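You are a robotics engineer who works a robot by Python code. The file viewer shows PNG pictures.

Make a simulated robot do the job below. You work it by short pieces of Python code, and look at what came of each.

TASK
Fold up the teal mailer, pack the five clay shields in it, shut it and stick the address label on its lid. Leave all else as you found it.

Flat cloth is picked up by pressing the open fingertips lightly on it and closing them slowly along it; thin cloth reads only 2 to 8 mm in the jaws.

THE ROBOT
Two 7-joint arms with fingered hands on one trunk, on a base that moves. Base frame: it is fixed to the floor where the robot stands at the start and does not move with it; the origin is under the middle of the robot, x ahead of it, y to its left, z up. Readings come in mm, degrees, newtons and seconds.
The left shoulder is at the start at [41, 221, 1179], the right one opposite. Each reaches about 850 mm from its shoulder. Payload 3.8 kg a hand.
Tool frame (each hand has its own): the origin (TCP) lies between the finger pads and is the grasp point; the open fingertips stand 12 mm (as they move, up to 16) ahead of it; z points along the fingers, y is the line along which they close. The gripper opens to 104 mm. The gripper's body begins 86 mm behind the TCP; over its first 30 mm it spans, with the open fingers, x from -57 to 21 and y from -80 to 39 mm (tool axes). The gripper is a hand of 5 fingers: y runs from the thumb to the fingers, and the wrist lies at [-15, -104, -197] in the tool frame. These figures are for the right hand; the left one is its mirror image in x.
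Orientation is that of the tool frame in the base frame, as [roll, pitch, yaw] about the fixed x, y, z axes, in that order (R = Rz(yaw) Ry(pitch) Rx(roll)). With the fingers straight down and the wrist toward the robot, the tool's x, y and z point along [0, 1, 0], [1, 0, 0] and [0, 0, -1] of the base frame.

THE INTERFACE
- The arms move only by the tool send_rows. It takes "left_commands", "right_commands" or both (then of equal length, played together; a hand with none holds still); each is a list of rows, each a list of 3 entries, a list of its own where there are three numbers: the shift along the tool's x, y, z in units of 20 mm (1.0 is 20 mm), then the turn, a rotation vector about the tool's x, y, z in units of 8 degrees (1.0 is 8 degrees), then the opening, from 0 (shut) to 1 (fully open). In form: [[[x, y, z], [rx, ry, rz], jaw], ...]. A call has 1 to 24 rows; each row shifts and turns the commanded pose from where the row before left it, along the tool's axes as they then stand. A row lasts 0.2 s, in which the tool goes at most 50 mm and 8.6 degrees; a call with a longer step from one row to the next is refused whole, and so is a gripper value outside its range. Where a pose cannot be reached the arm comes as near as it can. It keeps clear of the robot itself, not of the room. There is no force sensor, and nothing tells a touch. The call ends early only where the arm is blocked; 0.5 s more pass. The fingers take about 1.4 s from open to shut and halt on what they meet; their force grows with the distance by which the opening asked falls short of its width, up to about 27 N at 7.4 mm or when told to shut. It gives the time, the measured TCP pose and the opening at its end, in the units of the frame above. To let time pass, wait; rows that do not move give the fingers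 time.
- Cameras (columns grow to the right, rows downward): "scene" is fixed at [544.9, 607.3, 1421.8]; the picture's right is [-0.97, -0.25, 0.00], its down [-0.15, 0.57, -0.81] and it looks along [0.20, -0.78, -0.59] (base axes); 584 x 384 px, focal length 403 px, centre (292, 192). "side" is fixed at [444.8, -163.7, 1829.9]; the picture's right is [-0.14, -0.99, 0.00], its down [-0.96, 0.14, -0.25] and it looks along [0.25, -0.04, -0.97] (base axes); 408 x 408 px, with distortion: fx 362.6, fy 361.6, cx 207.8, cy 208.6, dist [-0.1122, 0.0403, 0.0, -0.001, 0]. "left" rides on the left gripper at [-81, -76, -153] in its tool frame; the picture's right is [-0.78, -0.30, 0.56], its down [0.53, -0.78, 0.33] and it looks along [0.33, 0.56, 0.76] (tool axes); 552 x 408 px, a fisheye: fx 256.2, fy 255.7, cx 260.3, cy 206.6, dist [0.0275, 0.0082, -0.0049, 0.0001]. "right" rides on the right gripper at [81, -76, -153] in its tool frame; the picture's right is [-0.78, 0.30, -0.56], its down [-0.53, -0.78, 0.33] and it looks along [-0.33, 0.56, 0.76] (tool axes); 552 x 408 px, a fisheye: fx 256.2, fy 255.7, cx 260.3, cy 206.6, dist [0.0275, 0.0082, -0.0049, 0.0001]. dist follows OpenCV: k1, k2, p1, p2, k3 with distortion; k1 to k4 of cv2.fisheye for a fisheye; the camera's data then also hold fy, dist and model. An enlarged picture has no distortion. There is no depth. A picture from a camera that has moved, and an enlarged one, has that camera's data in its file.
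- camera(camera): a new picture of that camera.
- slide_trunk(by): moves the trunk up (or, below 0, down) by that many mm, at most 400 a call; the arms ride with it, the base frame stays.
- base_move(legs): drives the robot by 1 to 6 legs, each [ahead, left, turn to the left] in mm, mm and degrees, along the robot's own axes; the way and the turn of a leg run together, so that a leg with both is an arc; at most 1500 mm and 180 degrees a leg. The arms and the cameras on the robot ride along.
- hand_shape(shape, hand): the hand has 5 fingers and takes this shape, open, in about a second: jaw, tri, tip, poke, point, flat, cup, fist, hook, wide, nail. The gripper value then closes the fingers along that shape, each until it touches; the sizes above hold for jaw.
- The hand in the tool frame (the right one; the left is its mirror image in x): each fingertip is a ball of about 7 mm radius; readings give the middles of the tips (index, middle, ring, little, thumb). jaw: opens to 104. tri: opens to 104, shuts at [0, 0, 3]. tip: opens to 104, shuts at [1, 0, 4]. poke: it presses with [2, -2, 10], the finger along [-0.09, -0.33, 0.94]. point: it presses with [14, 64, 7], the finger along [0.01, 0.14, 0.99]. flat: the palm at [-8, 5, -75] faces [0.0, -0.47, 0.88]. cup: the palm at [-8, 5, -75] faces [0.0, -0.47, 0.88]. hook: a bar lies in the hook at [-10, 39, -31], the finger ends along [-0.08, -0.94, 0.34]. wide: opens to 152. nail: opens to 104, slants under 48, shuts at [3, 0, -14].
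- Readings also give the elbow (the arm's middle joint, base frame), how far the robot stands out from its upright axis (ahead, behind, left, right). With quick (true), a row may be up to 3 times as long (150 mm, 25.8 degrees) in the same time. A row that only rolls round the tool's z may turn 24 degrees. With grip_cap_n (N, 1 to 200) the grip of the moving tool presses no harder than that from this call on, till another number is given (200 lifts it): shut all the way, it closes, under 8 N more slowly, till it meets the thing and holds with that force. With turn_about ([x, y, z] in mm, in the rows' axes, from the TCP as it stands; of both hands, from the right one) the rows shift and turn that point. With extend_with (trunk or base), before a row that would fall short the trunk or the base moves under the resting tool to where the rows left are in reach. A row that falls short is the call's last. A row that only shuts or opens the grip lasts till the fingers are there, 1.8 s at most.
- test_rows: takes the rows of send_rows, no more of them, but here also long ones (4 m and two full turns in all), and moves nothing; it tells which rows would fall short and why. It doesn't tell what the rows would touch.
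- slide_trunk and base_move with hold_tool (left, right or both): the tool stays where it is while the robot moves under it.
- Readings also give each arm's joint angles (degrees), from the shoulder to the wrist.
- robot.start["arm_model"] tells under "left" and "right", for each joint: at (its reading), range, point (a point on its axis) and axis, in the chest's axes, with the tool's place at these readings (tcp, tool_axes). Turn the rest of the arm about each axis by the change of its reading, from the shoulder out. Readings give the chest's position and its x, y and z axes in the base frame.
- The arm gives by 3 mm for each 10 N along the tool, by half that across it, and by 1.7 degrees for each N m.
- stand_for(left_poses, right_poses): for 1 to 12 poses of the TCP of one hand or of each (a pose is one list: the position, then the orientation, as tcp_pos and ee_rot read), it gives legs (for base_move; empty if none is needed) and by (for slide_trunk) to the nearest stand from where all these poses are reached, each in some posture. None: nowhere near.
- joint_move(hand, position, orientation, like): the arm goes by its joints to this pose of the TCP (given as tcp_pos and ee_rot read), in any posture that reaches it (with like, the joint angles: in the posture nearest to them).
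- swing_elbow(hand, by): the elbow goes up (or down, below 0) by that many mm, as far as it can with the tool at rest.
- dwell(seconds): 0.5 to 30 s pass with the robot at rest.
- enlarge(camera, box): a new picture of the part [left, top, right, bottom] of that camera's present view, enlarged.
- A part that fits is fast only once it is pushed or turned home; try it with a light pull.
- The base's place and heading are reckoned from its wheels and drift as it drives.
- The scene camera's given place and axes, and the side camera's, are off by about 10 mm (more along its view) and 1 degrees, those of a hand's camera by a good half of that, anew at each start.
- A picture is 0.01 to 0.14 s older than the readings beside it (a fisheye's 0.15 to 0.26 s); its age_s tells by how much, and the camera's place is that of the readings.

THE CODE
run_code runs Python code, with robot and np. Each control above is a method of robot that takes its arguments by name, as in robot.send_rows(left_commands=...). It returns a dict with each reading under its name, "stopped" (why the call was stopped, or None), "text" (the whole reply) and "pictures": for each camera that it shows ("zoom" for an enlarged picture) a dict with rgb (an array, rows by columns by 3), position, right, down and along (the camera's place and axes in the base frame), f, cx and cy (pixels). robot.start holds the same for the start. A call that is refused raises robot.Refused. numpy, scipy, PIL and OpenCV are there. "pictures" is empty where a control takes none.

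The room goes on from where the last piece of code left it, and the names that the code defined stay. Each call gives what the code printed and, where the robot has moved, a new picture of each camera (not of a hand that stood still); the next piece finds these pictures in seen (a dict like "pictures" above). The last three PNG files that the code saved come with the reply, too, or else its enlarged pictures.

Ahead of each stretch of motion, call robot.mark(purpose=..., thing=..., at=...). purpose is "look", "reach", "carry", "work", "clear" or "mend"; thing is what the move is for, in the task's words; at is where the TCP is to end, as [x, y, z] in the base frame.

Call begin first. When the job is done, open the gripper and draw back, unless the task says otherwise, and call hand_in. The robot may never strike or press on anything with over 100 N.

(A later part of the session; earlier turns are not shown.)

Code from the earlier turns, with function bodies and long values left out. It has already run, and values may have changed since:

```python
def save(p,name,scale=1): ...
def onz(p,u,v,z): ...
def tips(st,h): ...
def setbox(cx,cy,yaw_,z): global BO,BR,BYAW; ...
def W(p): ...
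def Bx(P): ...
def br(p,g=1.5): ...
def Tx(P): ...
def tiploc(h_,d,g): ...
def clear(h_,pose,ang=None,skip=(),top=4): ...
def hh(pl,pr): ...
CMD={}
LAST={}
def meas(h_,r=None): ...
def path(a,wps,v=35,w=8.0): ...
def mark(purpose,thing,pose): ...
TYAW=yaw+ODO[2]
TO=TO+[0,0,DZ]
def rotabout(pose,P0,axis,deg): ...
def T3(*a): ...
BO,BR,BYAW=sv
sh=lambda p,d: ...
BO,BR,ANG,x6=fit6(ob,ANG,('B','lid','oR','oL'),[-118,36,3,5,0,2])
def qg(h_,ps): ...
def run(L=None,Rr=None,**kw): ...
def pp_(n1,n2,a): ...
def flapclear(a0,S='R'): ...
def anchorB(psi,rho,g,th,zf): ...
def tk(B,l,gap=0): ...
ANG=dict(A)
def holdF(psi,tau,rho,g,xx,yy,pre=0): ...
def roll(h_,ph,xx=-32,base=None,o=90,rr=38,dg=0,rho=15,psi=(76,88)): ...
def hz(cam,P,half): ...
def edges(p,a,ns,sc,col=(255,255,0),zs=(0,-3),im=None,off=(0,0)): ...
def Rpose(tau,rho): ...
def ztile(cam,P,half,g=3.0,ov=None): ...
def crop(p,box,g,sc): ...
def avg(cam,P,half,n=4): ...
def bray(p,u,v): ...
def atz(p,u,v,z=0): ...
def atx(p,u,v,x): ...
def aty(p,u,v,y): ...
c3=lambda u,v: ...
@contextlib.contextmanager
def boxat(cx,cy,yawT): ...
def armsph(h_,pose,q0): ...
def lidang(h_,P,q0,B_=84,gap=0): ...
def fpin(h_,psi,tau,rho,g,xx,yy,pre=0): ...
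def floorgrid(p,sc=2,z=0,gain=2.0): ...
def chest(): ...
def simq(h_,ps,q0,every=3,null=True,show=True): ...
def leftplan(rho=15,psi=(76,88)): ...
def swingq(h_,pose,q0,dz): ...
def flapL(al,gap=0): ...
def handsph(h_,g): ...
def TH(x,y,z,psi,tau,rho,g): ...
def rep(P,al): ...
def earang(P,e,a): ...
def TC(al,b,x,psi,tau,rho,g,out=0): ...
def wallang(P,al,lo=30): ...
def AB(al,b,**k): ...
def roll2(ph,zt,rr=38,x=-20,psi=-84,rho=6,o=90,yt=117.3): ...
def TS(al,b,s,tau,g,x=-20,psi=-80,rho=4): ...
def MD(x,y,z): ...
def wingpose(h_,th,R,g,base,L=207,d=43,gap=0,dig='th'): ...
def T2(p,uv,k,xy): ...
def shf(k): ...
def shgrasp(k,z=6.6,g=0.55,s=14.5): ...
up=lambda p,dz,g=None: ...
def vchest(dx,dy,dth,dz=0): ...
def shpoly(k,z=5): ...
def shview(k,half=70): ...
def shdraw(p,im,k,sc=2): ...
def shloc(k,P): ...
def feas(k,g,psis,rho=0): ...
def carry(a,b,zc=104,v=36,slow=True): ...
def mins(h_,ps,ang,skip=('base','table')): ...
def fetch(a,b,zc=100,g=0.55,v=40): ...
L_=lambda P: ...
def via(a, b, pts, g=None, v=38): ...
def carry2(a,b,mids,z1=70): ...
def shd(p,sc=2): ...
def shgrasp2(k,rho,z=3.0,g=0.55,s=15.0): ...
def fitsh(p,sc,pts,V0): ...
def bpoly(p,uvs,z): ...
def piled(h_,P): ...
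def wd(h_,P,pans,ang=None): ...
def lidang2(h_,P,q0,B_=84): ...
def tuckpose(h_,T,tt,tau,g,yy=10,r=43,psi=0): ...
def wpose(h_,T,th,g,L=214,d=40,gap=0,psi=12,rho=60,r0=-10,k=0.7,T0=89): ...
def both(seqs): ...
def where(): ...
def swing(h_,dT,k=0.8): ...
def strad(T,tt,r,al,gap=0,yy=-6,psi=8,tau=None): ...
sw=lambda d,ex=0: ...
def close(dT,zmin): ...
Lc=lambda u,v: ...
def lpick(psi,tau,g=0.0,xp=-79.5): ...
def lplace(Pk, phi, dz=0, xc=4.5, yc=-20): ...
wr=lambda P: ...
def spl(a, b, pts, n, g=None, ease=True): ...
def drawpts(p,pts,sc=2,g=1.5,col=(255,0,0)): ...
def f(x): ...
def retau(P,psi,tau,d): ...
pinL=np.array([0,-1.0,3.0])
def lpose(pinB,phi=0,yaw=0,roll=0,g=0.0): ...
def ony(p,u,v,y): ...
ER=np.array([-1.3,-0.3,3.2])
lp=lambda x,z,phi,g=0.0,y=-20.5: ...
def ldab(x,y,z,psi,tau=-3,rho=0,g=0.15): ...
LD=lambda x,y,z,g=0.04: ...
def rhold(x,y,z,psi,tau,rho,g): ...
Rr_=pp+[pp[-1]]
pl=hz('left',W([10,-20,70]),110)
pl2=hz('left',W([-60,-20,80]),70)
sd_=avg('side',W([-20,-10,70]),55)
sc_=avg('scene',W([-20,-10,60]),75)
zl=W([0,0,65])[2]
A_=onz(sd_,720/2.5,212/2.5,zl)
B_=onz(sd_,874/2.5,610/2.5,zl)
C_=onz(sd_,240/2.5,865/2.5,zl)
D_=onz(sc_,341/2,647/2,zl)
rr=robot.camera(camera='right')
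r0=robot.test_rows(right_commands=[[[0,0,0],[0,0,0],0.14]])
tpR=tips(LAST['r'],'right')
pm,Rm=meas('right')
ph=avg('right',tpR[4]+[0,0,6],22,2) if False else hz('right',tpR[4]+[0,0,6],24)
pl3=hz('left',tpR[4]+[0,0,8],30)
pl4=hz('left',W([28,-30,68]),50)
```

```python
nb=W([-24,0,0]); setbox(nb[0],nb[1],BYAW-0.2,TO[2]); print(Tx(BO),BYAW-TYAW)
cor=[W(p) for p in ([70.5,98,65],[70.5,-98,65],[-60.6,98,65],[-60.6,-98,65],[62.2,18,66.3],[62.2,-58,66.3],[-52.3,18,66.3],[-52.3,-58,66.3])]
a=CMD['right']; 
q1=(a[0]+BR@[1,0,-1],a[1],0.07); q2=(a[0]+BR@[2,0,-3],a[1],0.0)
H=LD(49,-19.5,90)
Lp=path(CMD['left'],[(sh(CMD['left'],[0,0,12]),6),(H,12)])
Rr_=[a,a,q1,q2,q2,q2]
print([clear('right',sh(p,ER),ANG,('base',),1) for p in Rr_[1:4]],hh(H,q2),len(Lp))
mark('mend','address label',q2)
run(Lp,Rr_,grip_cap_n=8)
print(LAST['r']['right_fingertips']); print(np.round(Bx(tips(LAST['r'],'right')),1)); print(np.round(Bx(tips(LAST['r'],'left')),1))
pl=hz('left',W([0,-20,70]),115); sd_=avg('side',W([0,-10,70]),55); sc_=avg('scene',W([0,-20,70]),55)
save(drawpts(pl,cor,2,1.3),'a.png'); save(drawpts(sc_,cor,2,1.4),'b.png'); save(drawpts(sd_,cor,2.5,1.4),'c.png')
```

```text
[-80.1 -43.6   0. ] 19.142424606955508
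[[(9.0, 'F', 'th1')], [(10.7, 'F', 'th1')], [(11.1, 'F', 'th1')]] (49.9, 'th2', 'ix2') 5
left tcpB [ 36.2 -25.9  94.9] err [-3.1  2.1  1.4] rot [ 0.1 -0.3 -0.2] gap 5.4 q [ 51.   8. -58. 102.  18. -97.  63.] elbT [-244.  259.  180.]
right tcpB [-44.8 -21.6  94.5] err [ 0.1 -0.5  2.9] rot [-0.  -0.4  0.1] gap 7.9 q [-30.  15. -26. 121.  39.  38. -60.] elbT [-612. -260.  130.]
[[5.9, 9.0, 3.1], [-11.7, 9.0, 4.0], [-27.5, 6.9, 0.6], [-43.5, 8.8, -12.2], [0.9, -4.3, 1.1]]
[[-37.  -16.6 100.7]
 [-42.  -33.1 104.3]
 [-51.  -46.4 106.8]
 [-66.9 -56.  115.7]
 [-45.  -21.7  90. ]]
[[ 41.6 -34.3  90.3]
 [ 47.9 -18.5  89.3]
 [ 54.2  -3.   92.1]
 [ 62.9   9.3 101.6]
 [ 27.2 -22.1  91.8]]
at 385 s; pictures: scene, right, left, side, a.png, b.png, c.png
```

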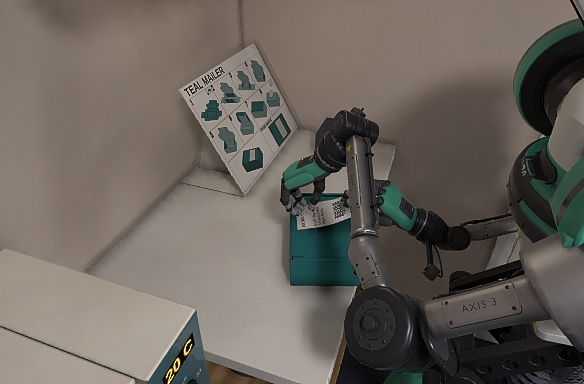

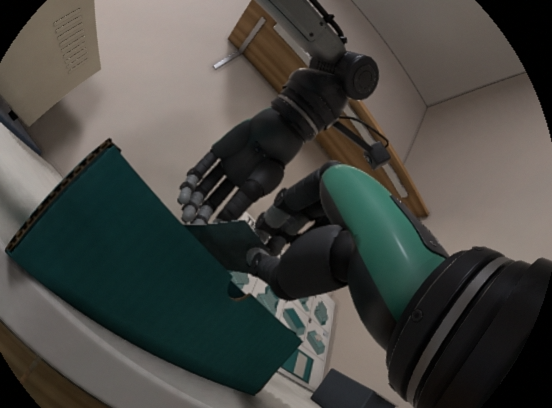

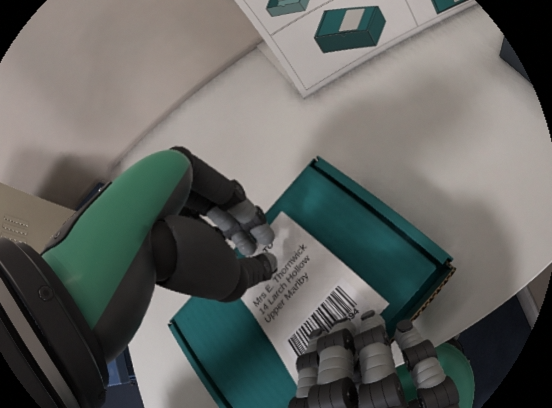

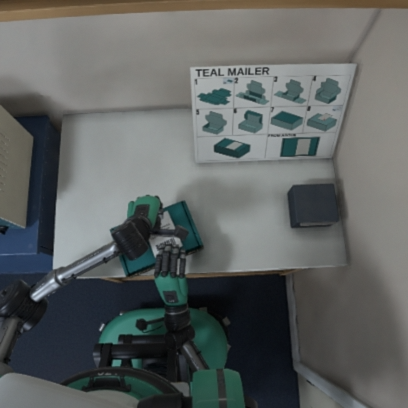

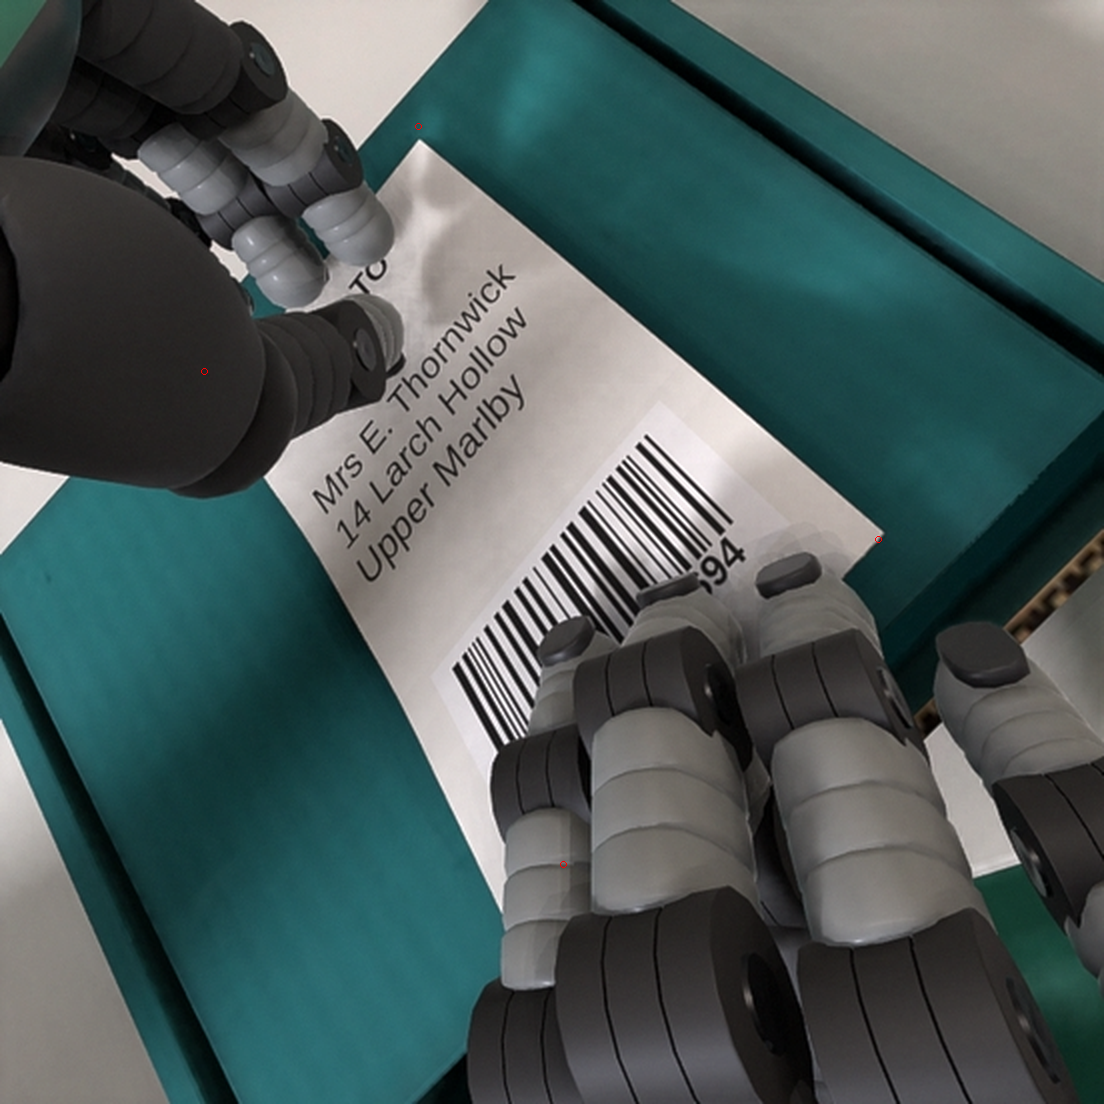

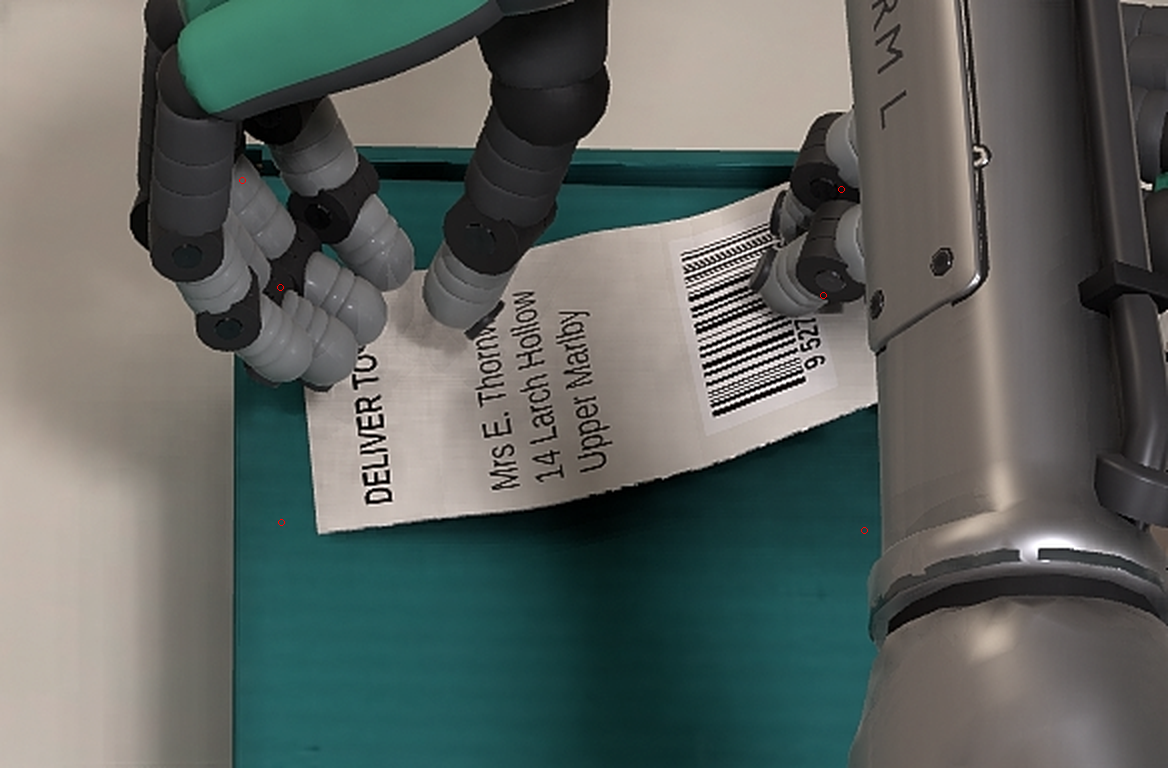

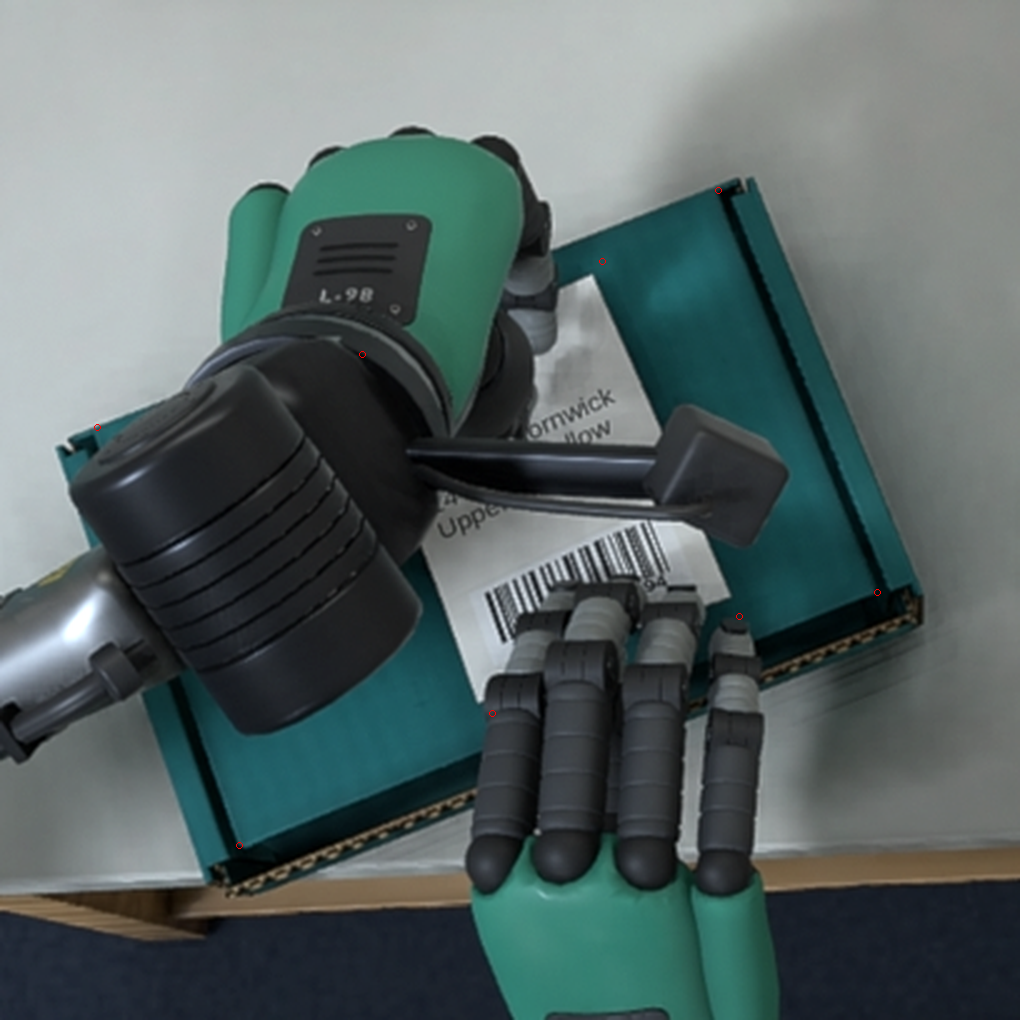

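```python
fR=T3((sd_,592/2.5,274/2.5),(pl,420/2,140/2)); print('side only',Bx(onz(sd_,592/2.5,274/2.5,W([0,0,67])[2])))
print('fL',Bx(onz(sc_,318/2,533/2,W([0,0,66.5])[2])), Bx(onz(sc_,318/2,533/2,W([0,0,65])[2])))
nR=T3((sd_,733/2.5,599/2.5),(pl,884/2,534/2)); print(Bx(onz(sd_,733/2.5,599/2.5,W([0,0,100])[2])))
ph=hz('right',W([-30,-10,90]),60); save(drawpts(ph,[nR],2,2.2),'a.png')
for u,v in [(318,533),(410,524),(500,514),(600,493),(690,473),(790,437),(876,405)]: print(np.round(ony(sc_,u/2,v/2,17.5),1))
```

```text
T [ -4.8 -75.5  64. ] B [ 60.7 -54.8  64. ] err [1.1 1.1]
side only [ 59.7 -53.8  67. ]
fL [55.  21.2 66.5] [55.  19.4 65. ]
T [-109.1 -116.2   91.4] B [-51.2 -59.1  91.4] err [0.8 0.8]
[-52.6 -58.4 100. ]
[54.9 17.5 63.3]
[37.  17.5 66. ]
[19.4 17.5 68.9]
[ 0.2 17.5 74.6]
[-17.   17.5  79.9]
[-35.6  17.5  89.3]
[-51.4  17.5  97.5]
at 385 s; pictures: a.png
```

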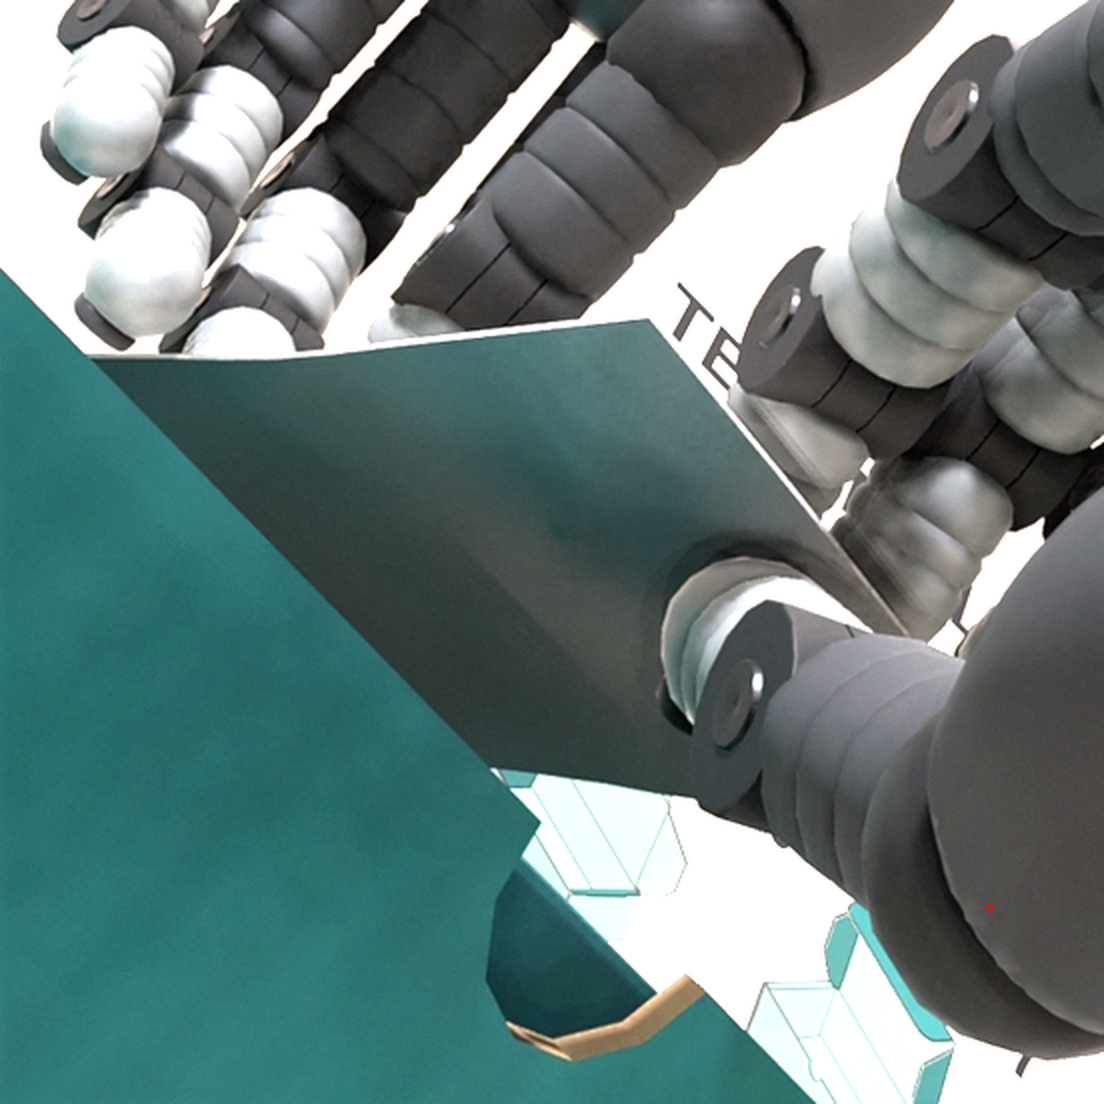

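```python
a=CMD['right']
b=rotabout(a,a[0]+a[1]@pinL,[0,0,1],-3.0); b=sh(b,[6.2,0.8,5.0])
ps=path(a,[(b,3)])
bo=(b[0],b[1],0.16)
print(clear('right',sh(bo,ER),ANG,('base',),3))
mark('mend','address label',b)
run(None,ps+[b]); print(LAST['r']['right_fingertips'])
sd_=avg('side',W([0,-10,70]),55); sc_=avg('scene',W([0,-20,70]),55)
save(drawpts(sc_,cor,2,1.4),'b.png'); save(drawpts(sd_,cor,2.5,1.4),'c.png')
```

```text
[(10.4, 'lid', 'th2'), (10.5, 'tk', 'th2'), (11.0, 'F', 'th1')]
left tcpB [ 36.4 -25.6  94.8] err [-2.8  2.3  1.3] rot [ 0.  -0.2 -0.3] gap 5.4 q [ 51.   8. -58. 102.  18. -97.  63.] elbT [-246.  260.  177.]
right tcpB [-39.  -21.3  99.6] err [-0.4 -1.1  3. ] rot [-0.1 -0.4  0. ] gap 5.5 q [-29.  12. -27. 121.  41.  38. -65.] elbT [-609. -246.  126.]
[[5.9, 9.0, 3.1], [-11.2, 8.3, 2.3], [-27.1, 5.1, 0.1], [-43.2, 6.5, -12.5], [1.3, -4.1, 1.1]]
at 387 s; pictures: scene, right, side, b.png, c.png
```

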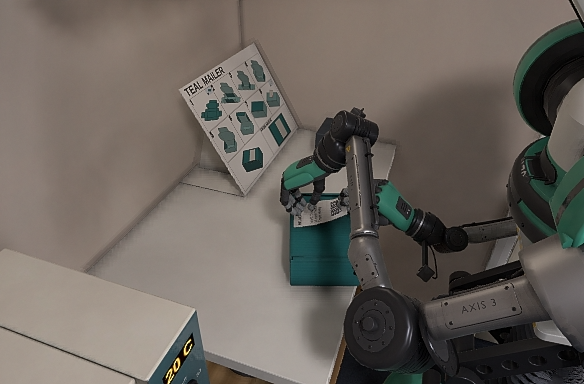

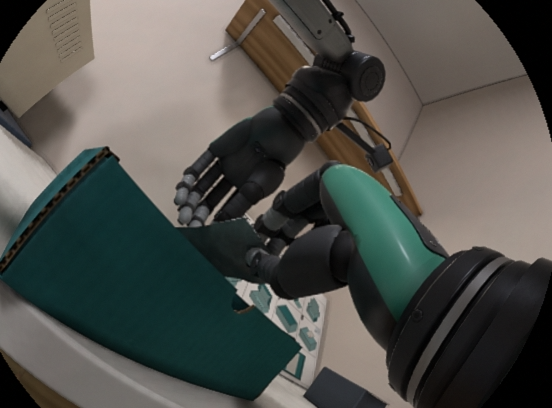

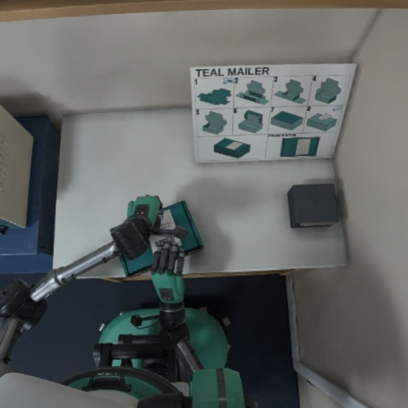

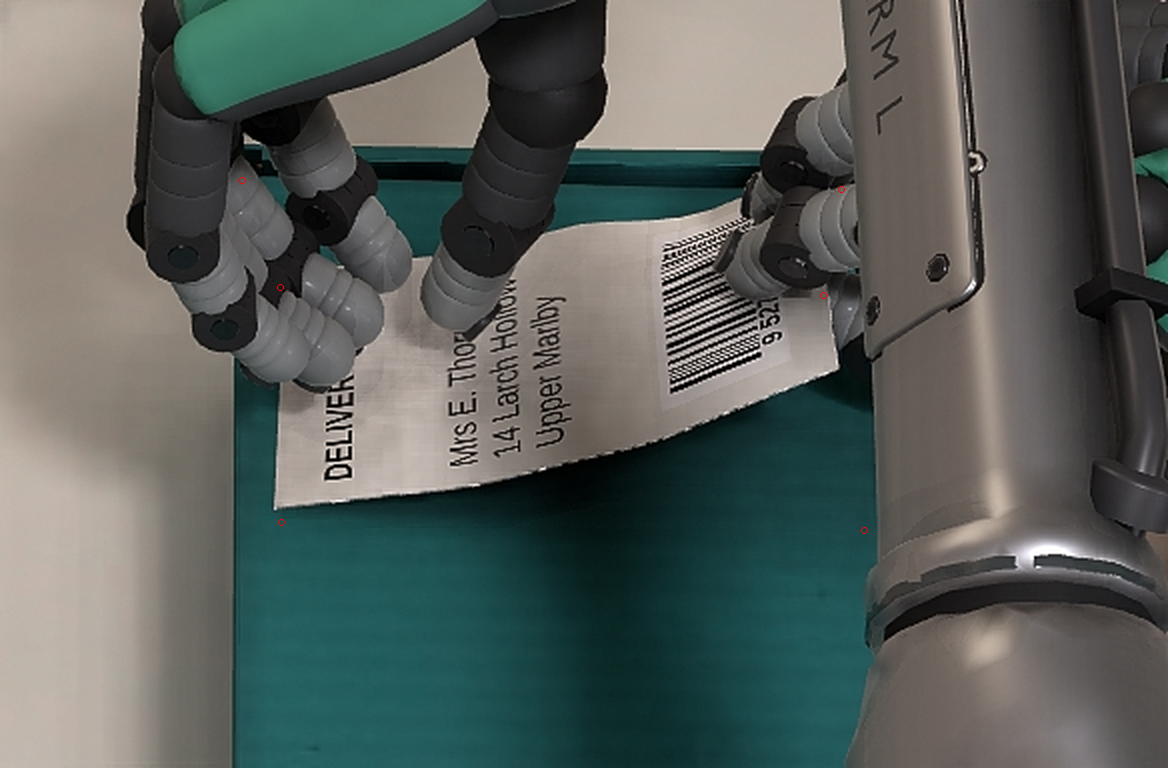

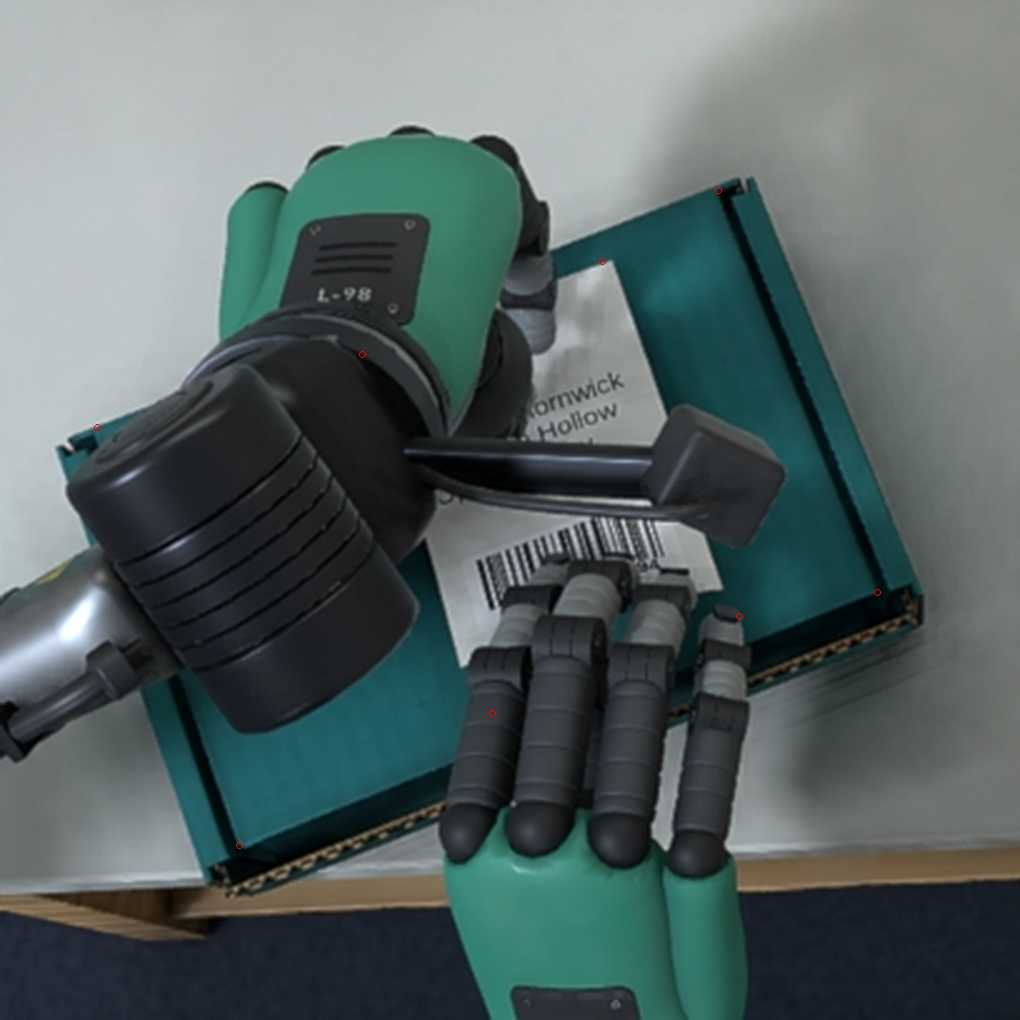

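```python
mark('clear','address label',bo)
run(None,[bo,bo]); print(LAST['r']['right_fingertips']); print(np.round(Bx(tips(LAST['r'],'right')),1))
sd_=avg('side',W([0,-10,70]),55); sc_=avg('scene',W([0,-20,70]),55); ph=hz('right',W([-40,-15,88]),50)
save(br(ph,2.2),'a.png',1.5);save(drawpts(sc_,cor,2,1.4),'b.png'); save(drawpts(sd_,cor,2.5,1.4),'c.png')
```

```text
left tcpB [ 36.3 -25.7  94.8] err [-2.9  2.2  1.3] rot [ 0.  -0.2 -0.3] gap 5.4 q [ 51.   8. -58. 102.  18. -97.  63.] elbT [-246.  260.  177.]
right tcpB [-39.1 -21.2  99.5] err [-0.5 -1.   2.9] rot [-0.1 -0.4  0. ] gap 17.4 q [-29.  12. -27. 121.  41.  38. -65.] elbT [-609. -246.  126.]
[[5.7, 11.8, 2.6], [-10.7, 13.5, 3.8], [-27.2, 9.4, -0.3], [-41.9, 11.1, -12.0], [1.4, -11.5, 0.7]]
[[-30.5 -16.3 108.5]
 [-35.2 -31.4 113.4]
 [-46.5 -44.7 114.3]
 [-61.5 -52.7 122.4]
 [-42.  -21.1  88.3]]
at 388 s; pictures: scene, right, side, a.png, b.png, c.png
```

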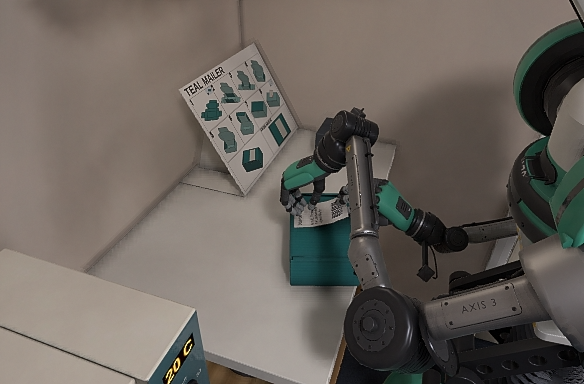

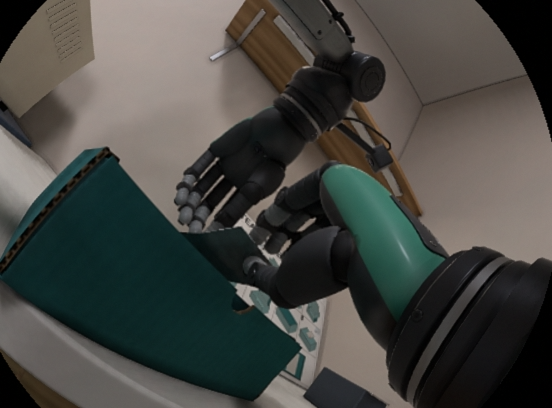

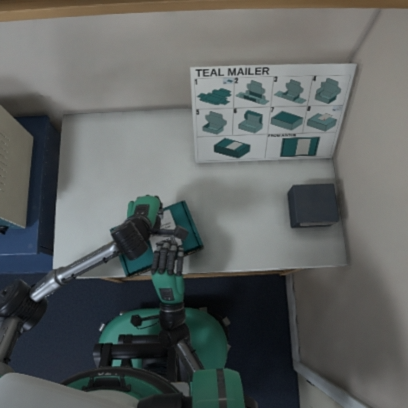

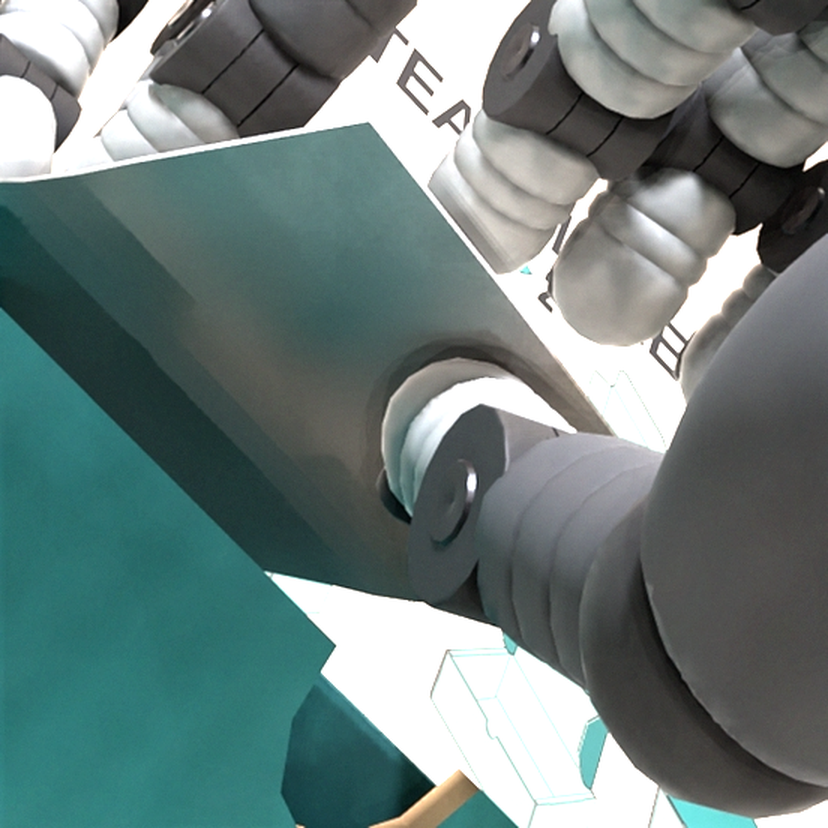

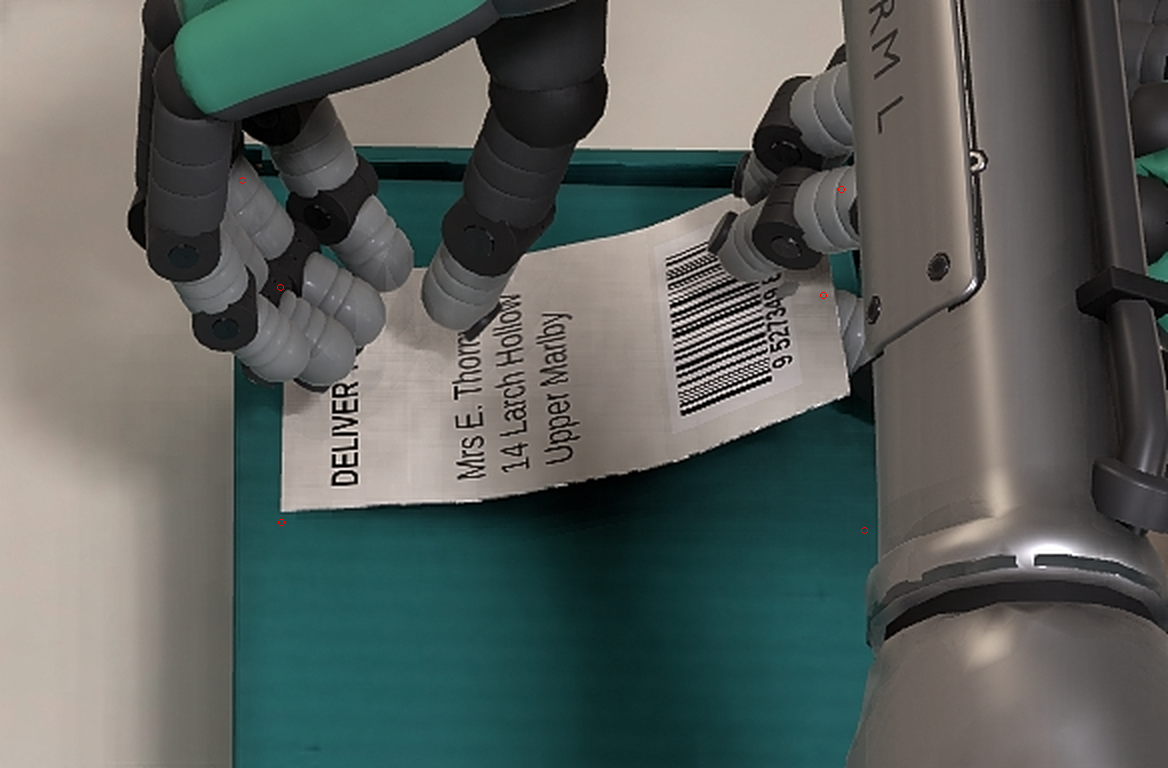

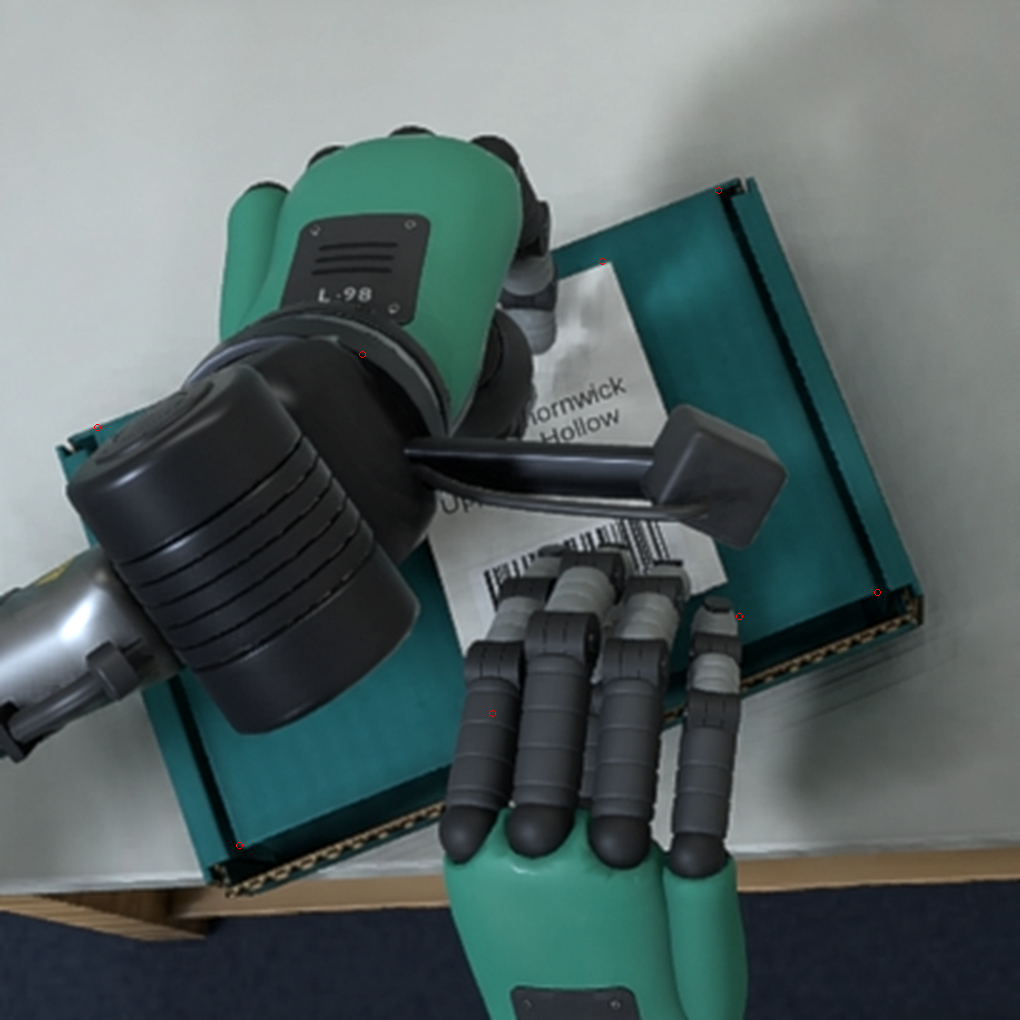

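```python
P1=LD(49,-21.5,71.0)
Lp=path(CMD['left'],[(LD(49,-21.5,78),7),(P1,2.5)])
mark('work','address label',P1)
run(Lp+[P1],None)
print(LAST['r']['right_fingertips']); print(np.round(Bx(tips(LAST['r'],'left')),1))
w1=(bo[0]+BR@[-10,-1,1.5],bo[1],0.21)
print(clear('right',sh(w1,ER),ANG,('base',),3))
mark('clear','address label',w1)
run(None,[(bo[0]+BR@[0,0,1],bo[1],0.21),(bo[0]+BR@[-4,0,1.5],bo[1],0.21),w1,w1]); print(LAST['r']['right_fingertips']); print(np.round(Bx(tips(LAST['r'],'right')),1))
sd_=avg('side',W([0,-10,70]),55); sc_=avg('scene',W([0,-20,70]),55); ph=hz('right',W([-45,-15,85]),50)
save(br(ph,2.2),'a.png',1.5);save(drawpts(sc_,cor,2,1.4),'b.png'); save(drawpts(sd_,cor,2.5,1.4),'c.png')
```

```text
left tcpB [ 37.6 -27.7  78.4] err [-1.6  2.3  3.9] rot [-0.  -0.3 -0.2] gap 5.3 q [ 50.   8. -59. 101.  16. -95.  63.] elbT [-248.  262.  172.]
right tcpB [-39.1 -21.   99.5] err [-0.5 -0.8  2.9] rot [-0.1 -0.4  0. ] gap 15.1 q [-29.  12. -27. 121.  41.  38. -65.] elbT [-609. -246.  126.]
[[5.7, 11.8, 2.6], [-10.7, 13.5, 3.8], [-27.2, 9.4, -0.3], [-41.9, 11.1, -12.0], [1.2, -9.6, 1.3]]
[[ 43.3 -36.3  75. ]
 [ 48.2 -19.3  73.5]
 [ 55.6  -4.8  75.6]
 [ 64.3   7.5  85. ]
 [ 28.6 -23.9  75.2]]
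[(9.5, 'lid', 'th2'), (9.8, 'tk', 'th2'), (10.1, 'F', 'th1')]
left tcpB [ 35.6 -27.9  77.3] err [-3.7  2.   2.8] rot [ 0.1 -0.3 -0.2] gap 5.5 q [ 50.   8. -60. 101.  16. -95.  63.] elbT [-250.  261.  171.]
right tcpB [-50.6 -22.6 102.1] err [-2.  -1.4  4. ] rot [-0.1 -0.4  0. ] gap 21.4 q [-31.  13. -27. 122.  41.  39. -64.] elbT [-618. -252.  130.]
[[5.9, 17.5, 4.4], [-10.7, 17.8, 3.8], [-26.8, 18.0, -0.6], [-41.5, 20.7, -11.9], [-0.3, -20.0, 3.3]]
[[-38.5 -17.8 115.9]
 [-45.3 -32.4 120. ]
 [-55.1 -45.  124.9]
 [-69.5 -53.1 133.9]
 [-55.  -25.8  82.6]]
at 391 s; pictures: scene, right, left, side, a.png, b.png, c.png
```

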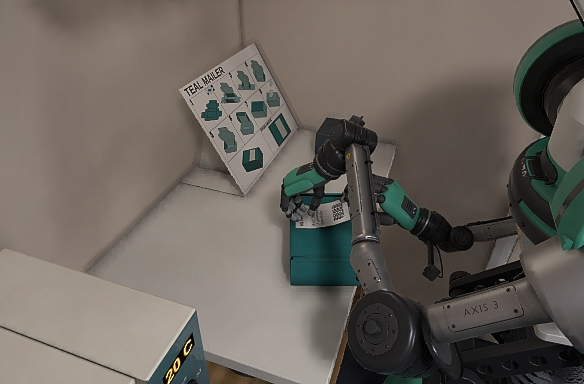

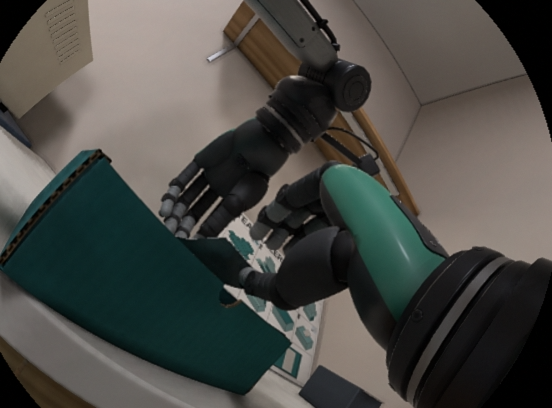

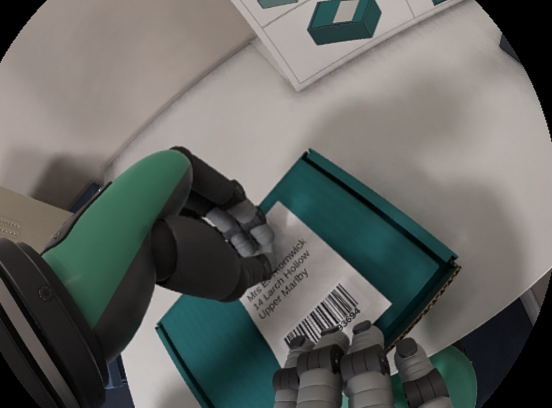

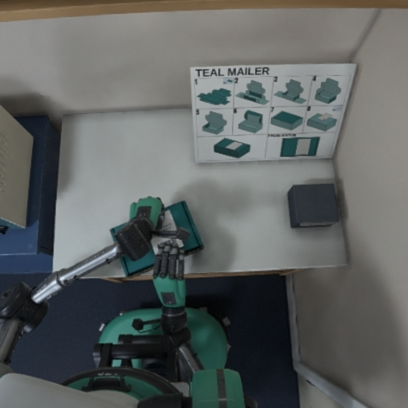

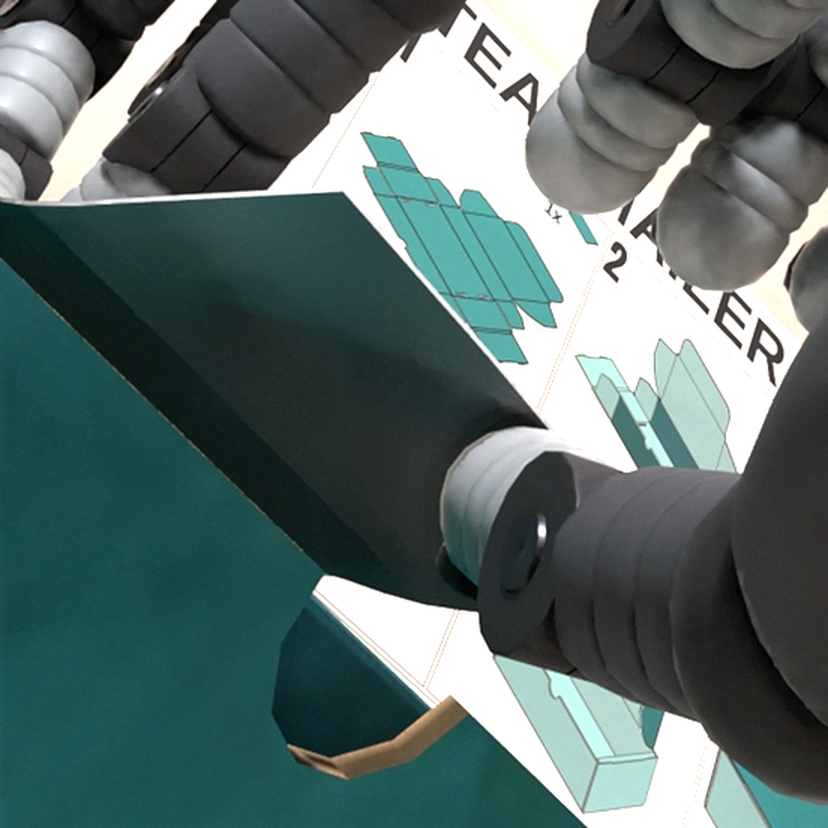

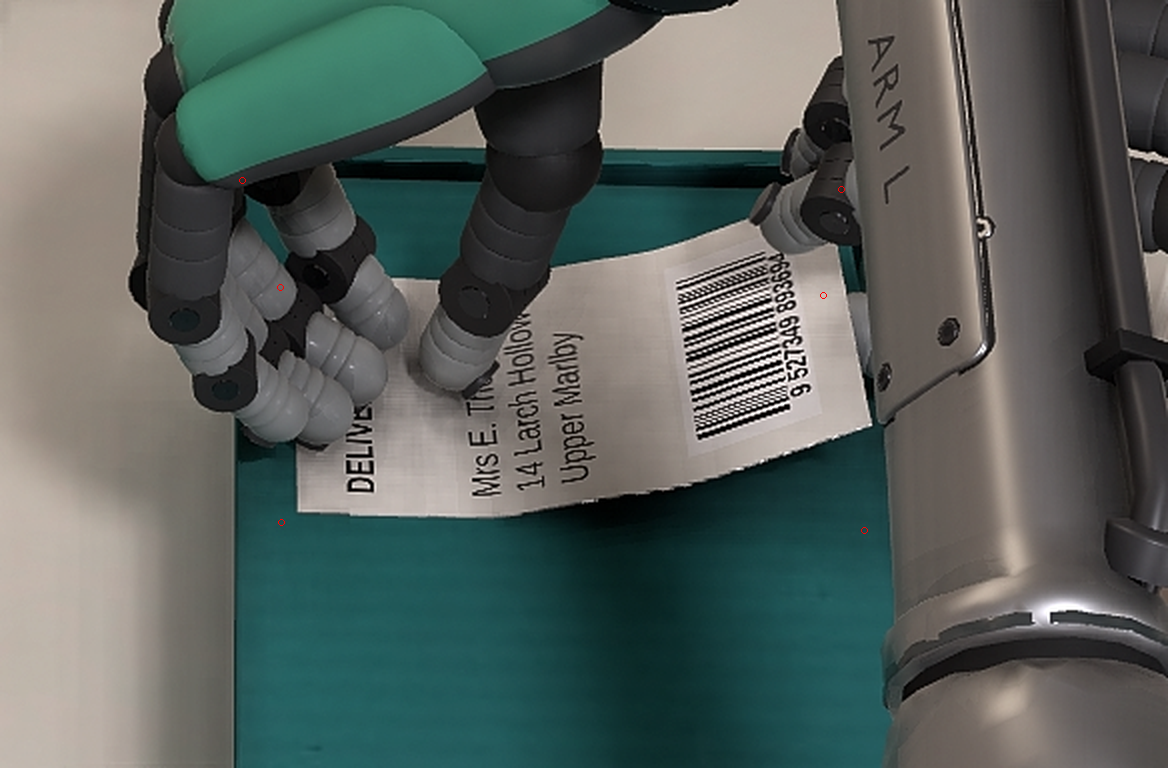

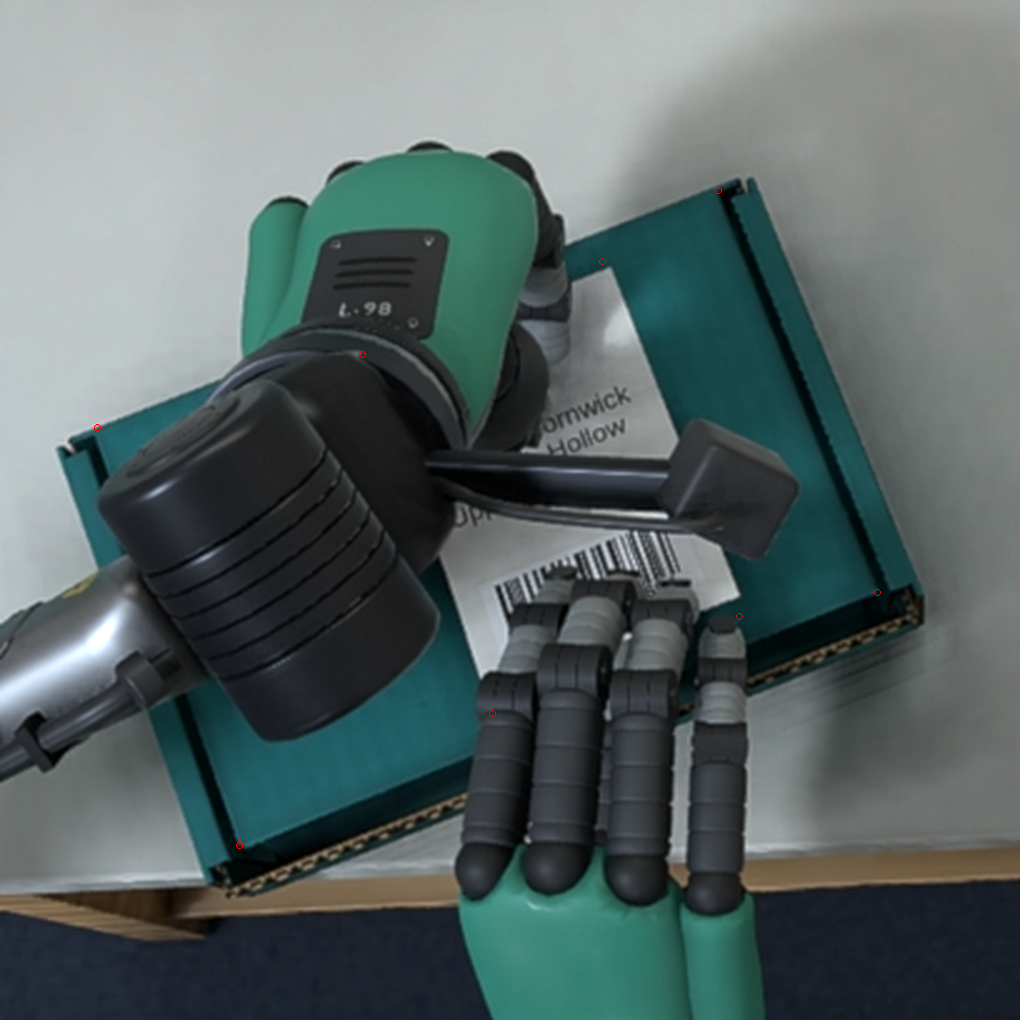

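```python
P1b=sh(P1,[0.5,0,-2.8])
w2=(w1[0]+BR@[-18,-1,0],w1[1],0.21)
print(clear('right',sh(w2,ER),ANG,('base',),3))
Lp=path(CMD['left'],[(P1b,1.5)]); 
Rr_=[w1]*len(Lp)+path(w1,[(sh(w1,[-6,0,0]),3),(w2,6)])+[w2]
mark('clear','address label',w2)
run(Lp,Rr_); print(LAST['r']['right_fingertips']); print(np.round(Bx(tips(LAST['r'],'right')),1)); print(np.round(Bx(tips(LAST['r'],'left')),1))
sd_=avg('side',W([0,-10,70]),55); sc_=avg('scene',W([0,-20,70]),55); pl=hz('left',W([0,-20,70]),115)
save(drawpts(pl,cor,2,1.3),'a.png');save(drawpts(sc_,cor,2,1.4),'b.png'); save(drawpts(sd_,cor,2.5,1.4),'c.png')
```

```text
[(9.5, 'F', 'th2'), (12.6, 'lid', 'th2'), (12.6, 'tk', 'th2')]
left tcpB [ 35.9 -27.7  77.5] err [-3.8  2.3  5.8] rot [ 0.1 -0.6 -0.1] gap 5.0 q [ 50.   8. -60. 101.  16. -95.  63.] elbT [-251.  261.  171.]
right tcpB [-68.  -22.  101.2] err [-1.4  0.2  3.1] rot [-0.2 -0.3 -0.2] gap 20.4 q [-34.  15. -27. 124.  40.  41. -63.] elbT [-630. -261.  140.]
[[5.9, 17.5, 4.4], [-10.7, 17.8, 3.8], [-26.8, 18.0, -0.6], [-41.5, 20.7, -11.9], [-0.5, -19.0, 3.1]]
[[-55.8 -17.3 115. ]
 [-62.6 -31.9 119.1]
 [-72.5 -44.4 124.1]
 [-86.9 -52.4 133. ]
 [-72.2 -25.3  82.7]]
[[ 41.7 -36.3  74.1]
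 [ 47.1 -20.4  72.3]
 [ 53.9  -4.8  74.8]
 [ 62.5   7.5  84.3]
 [ 27.  -23.9  74.3]]
at 394 s; pictures: scene, right, side, a.png, b.png, c.png
```

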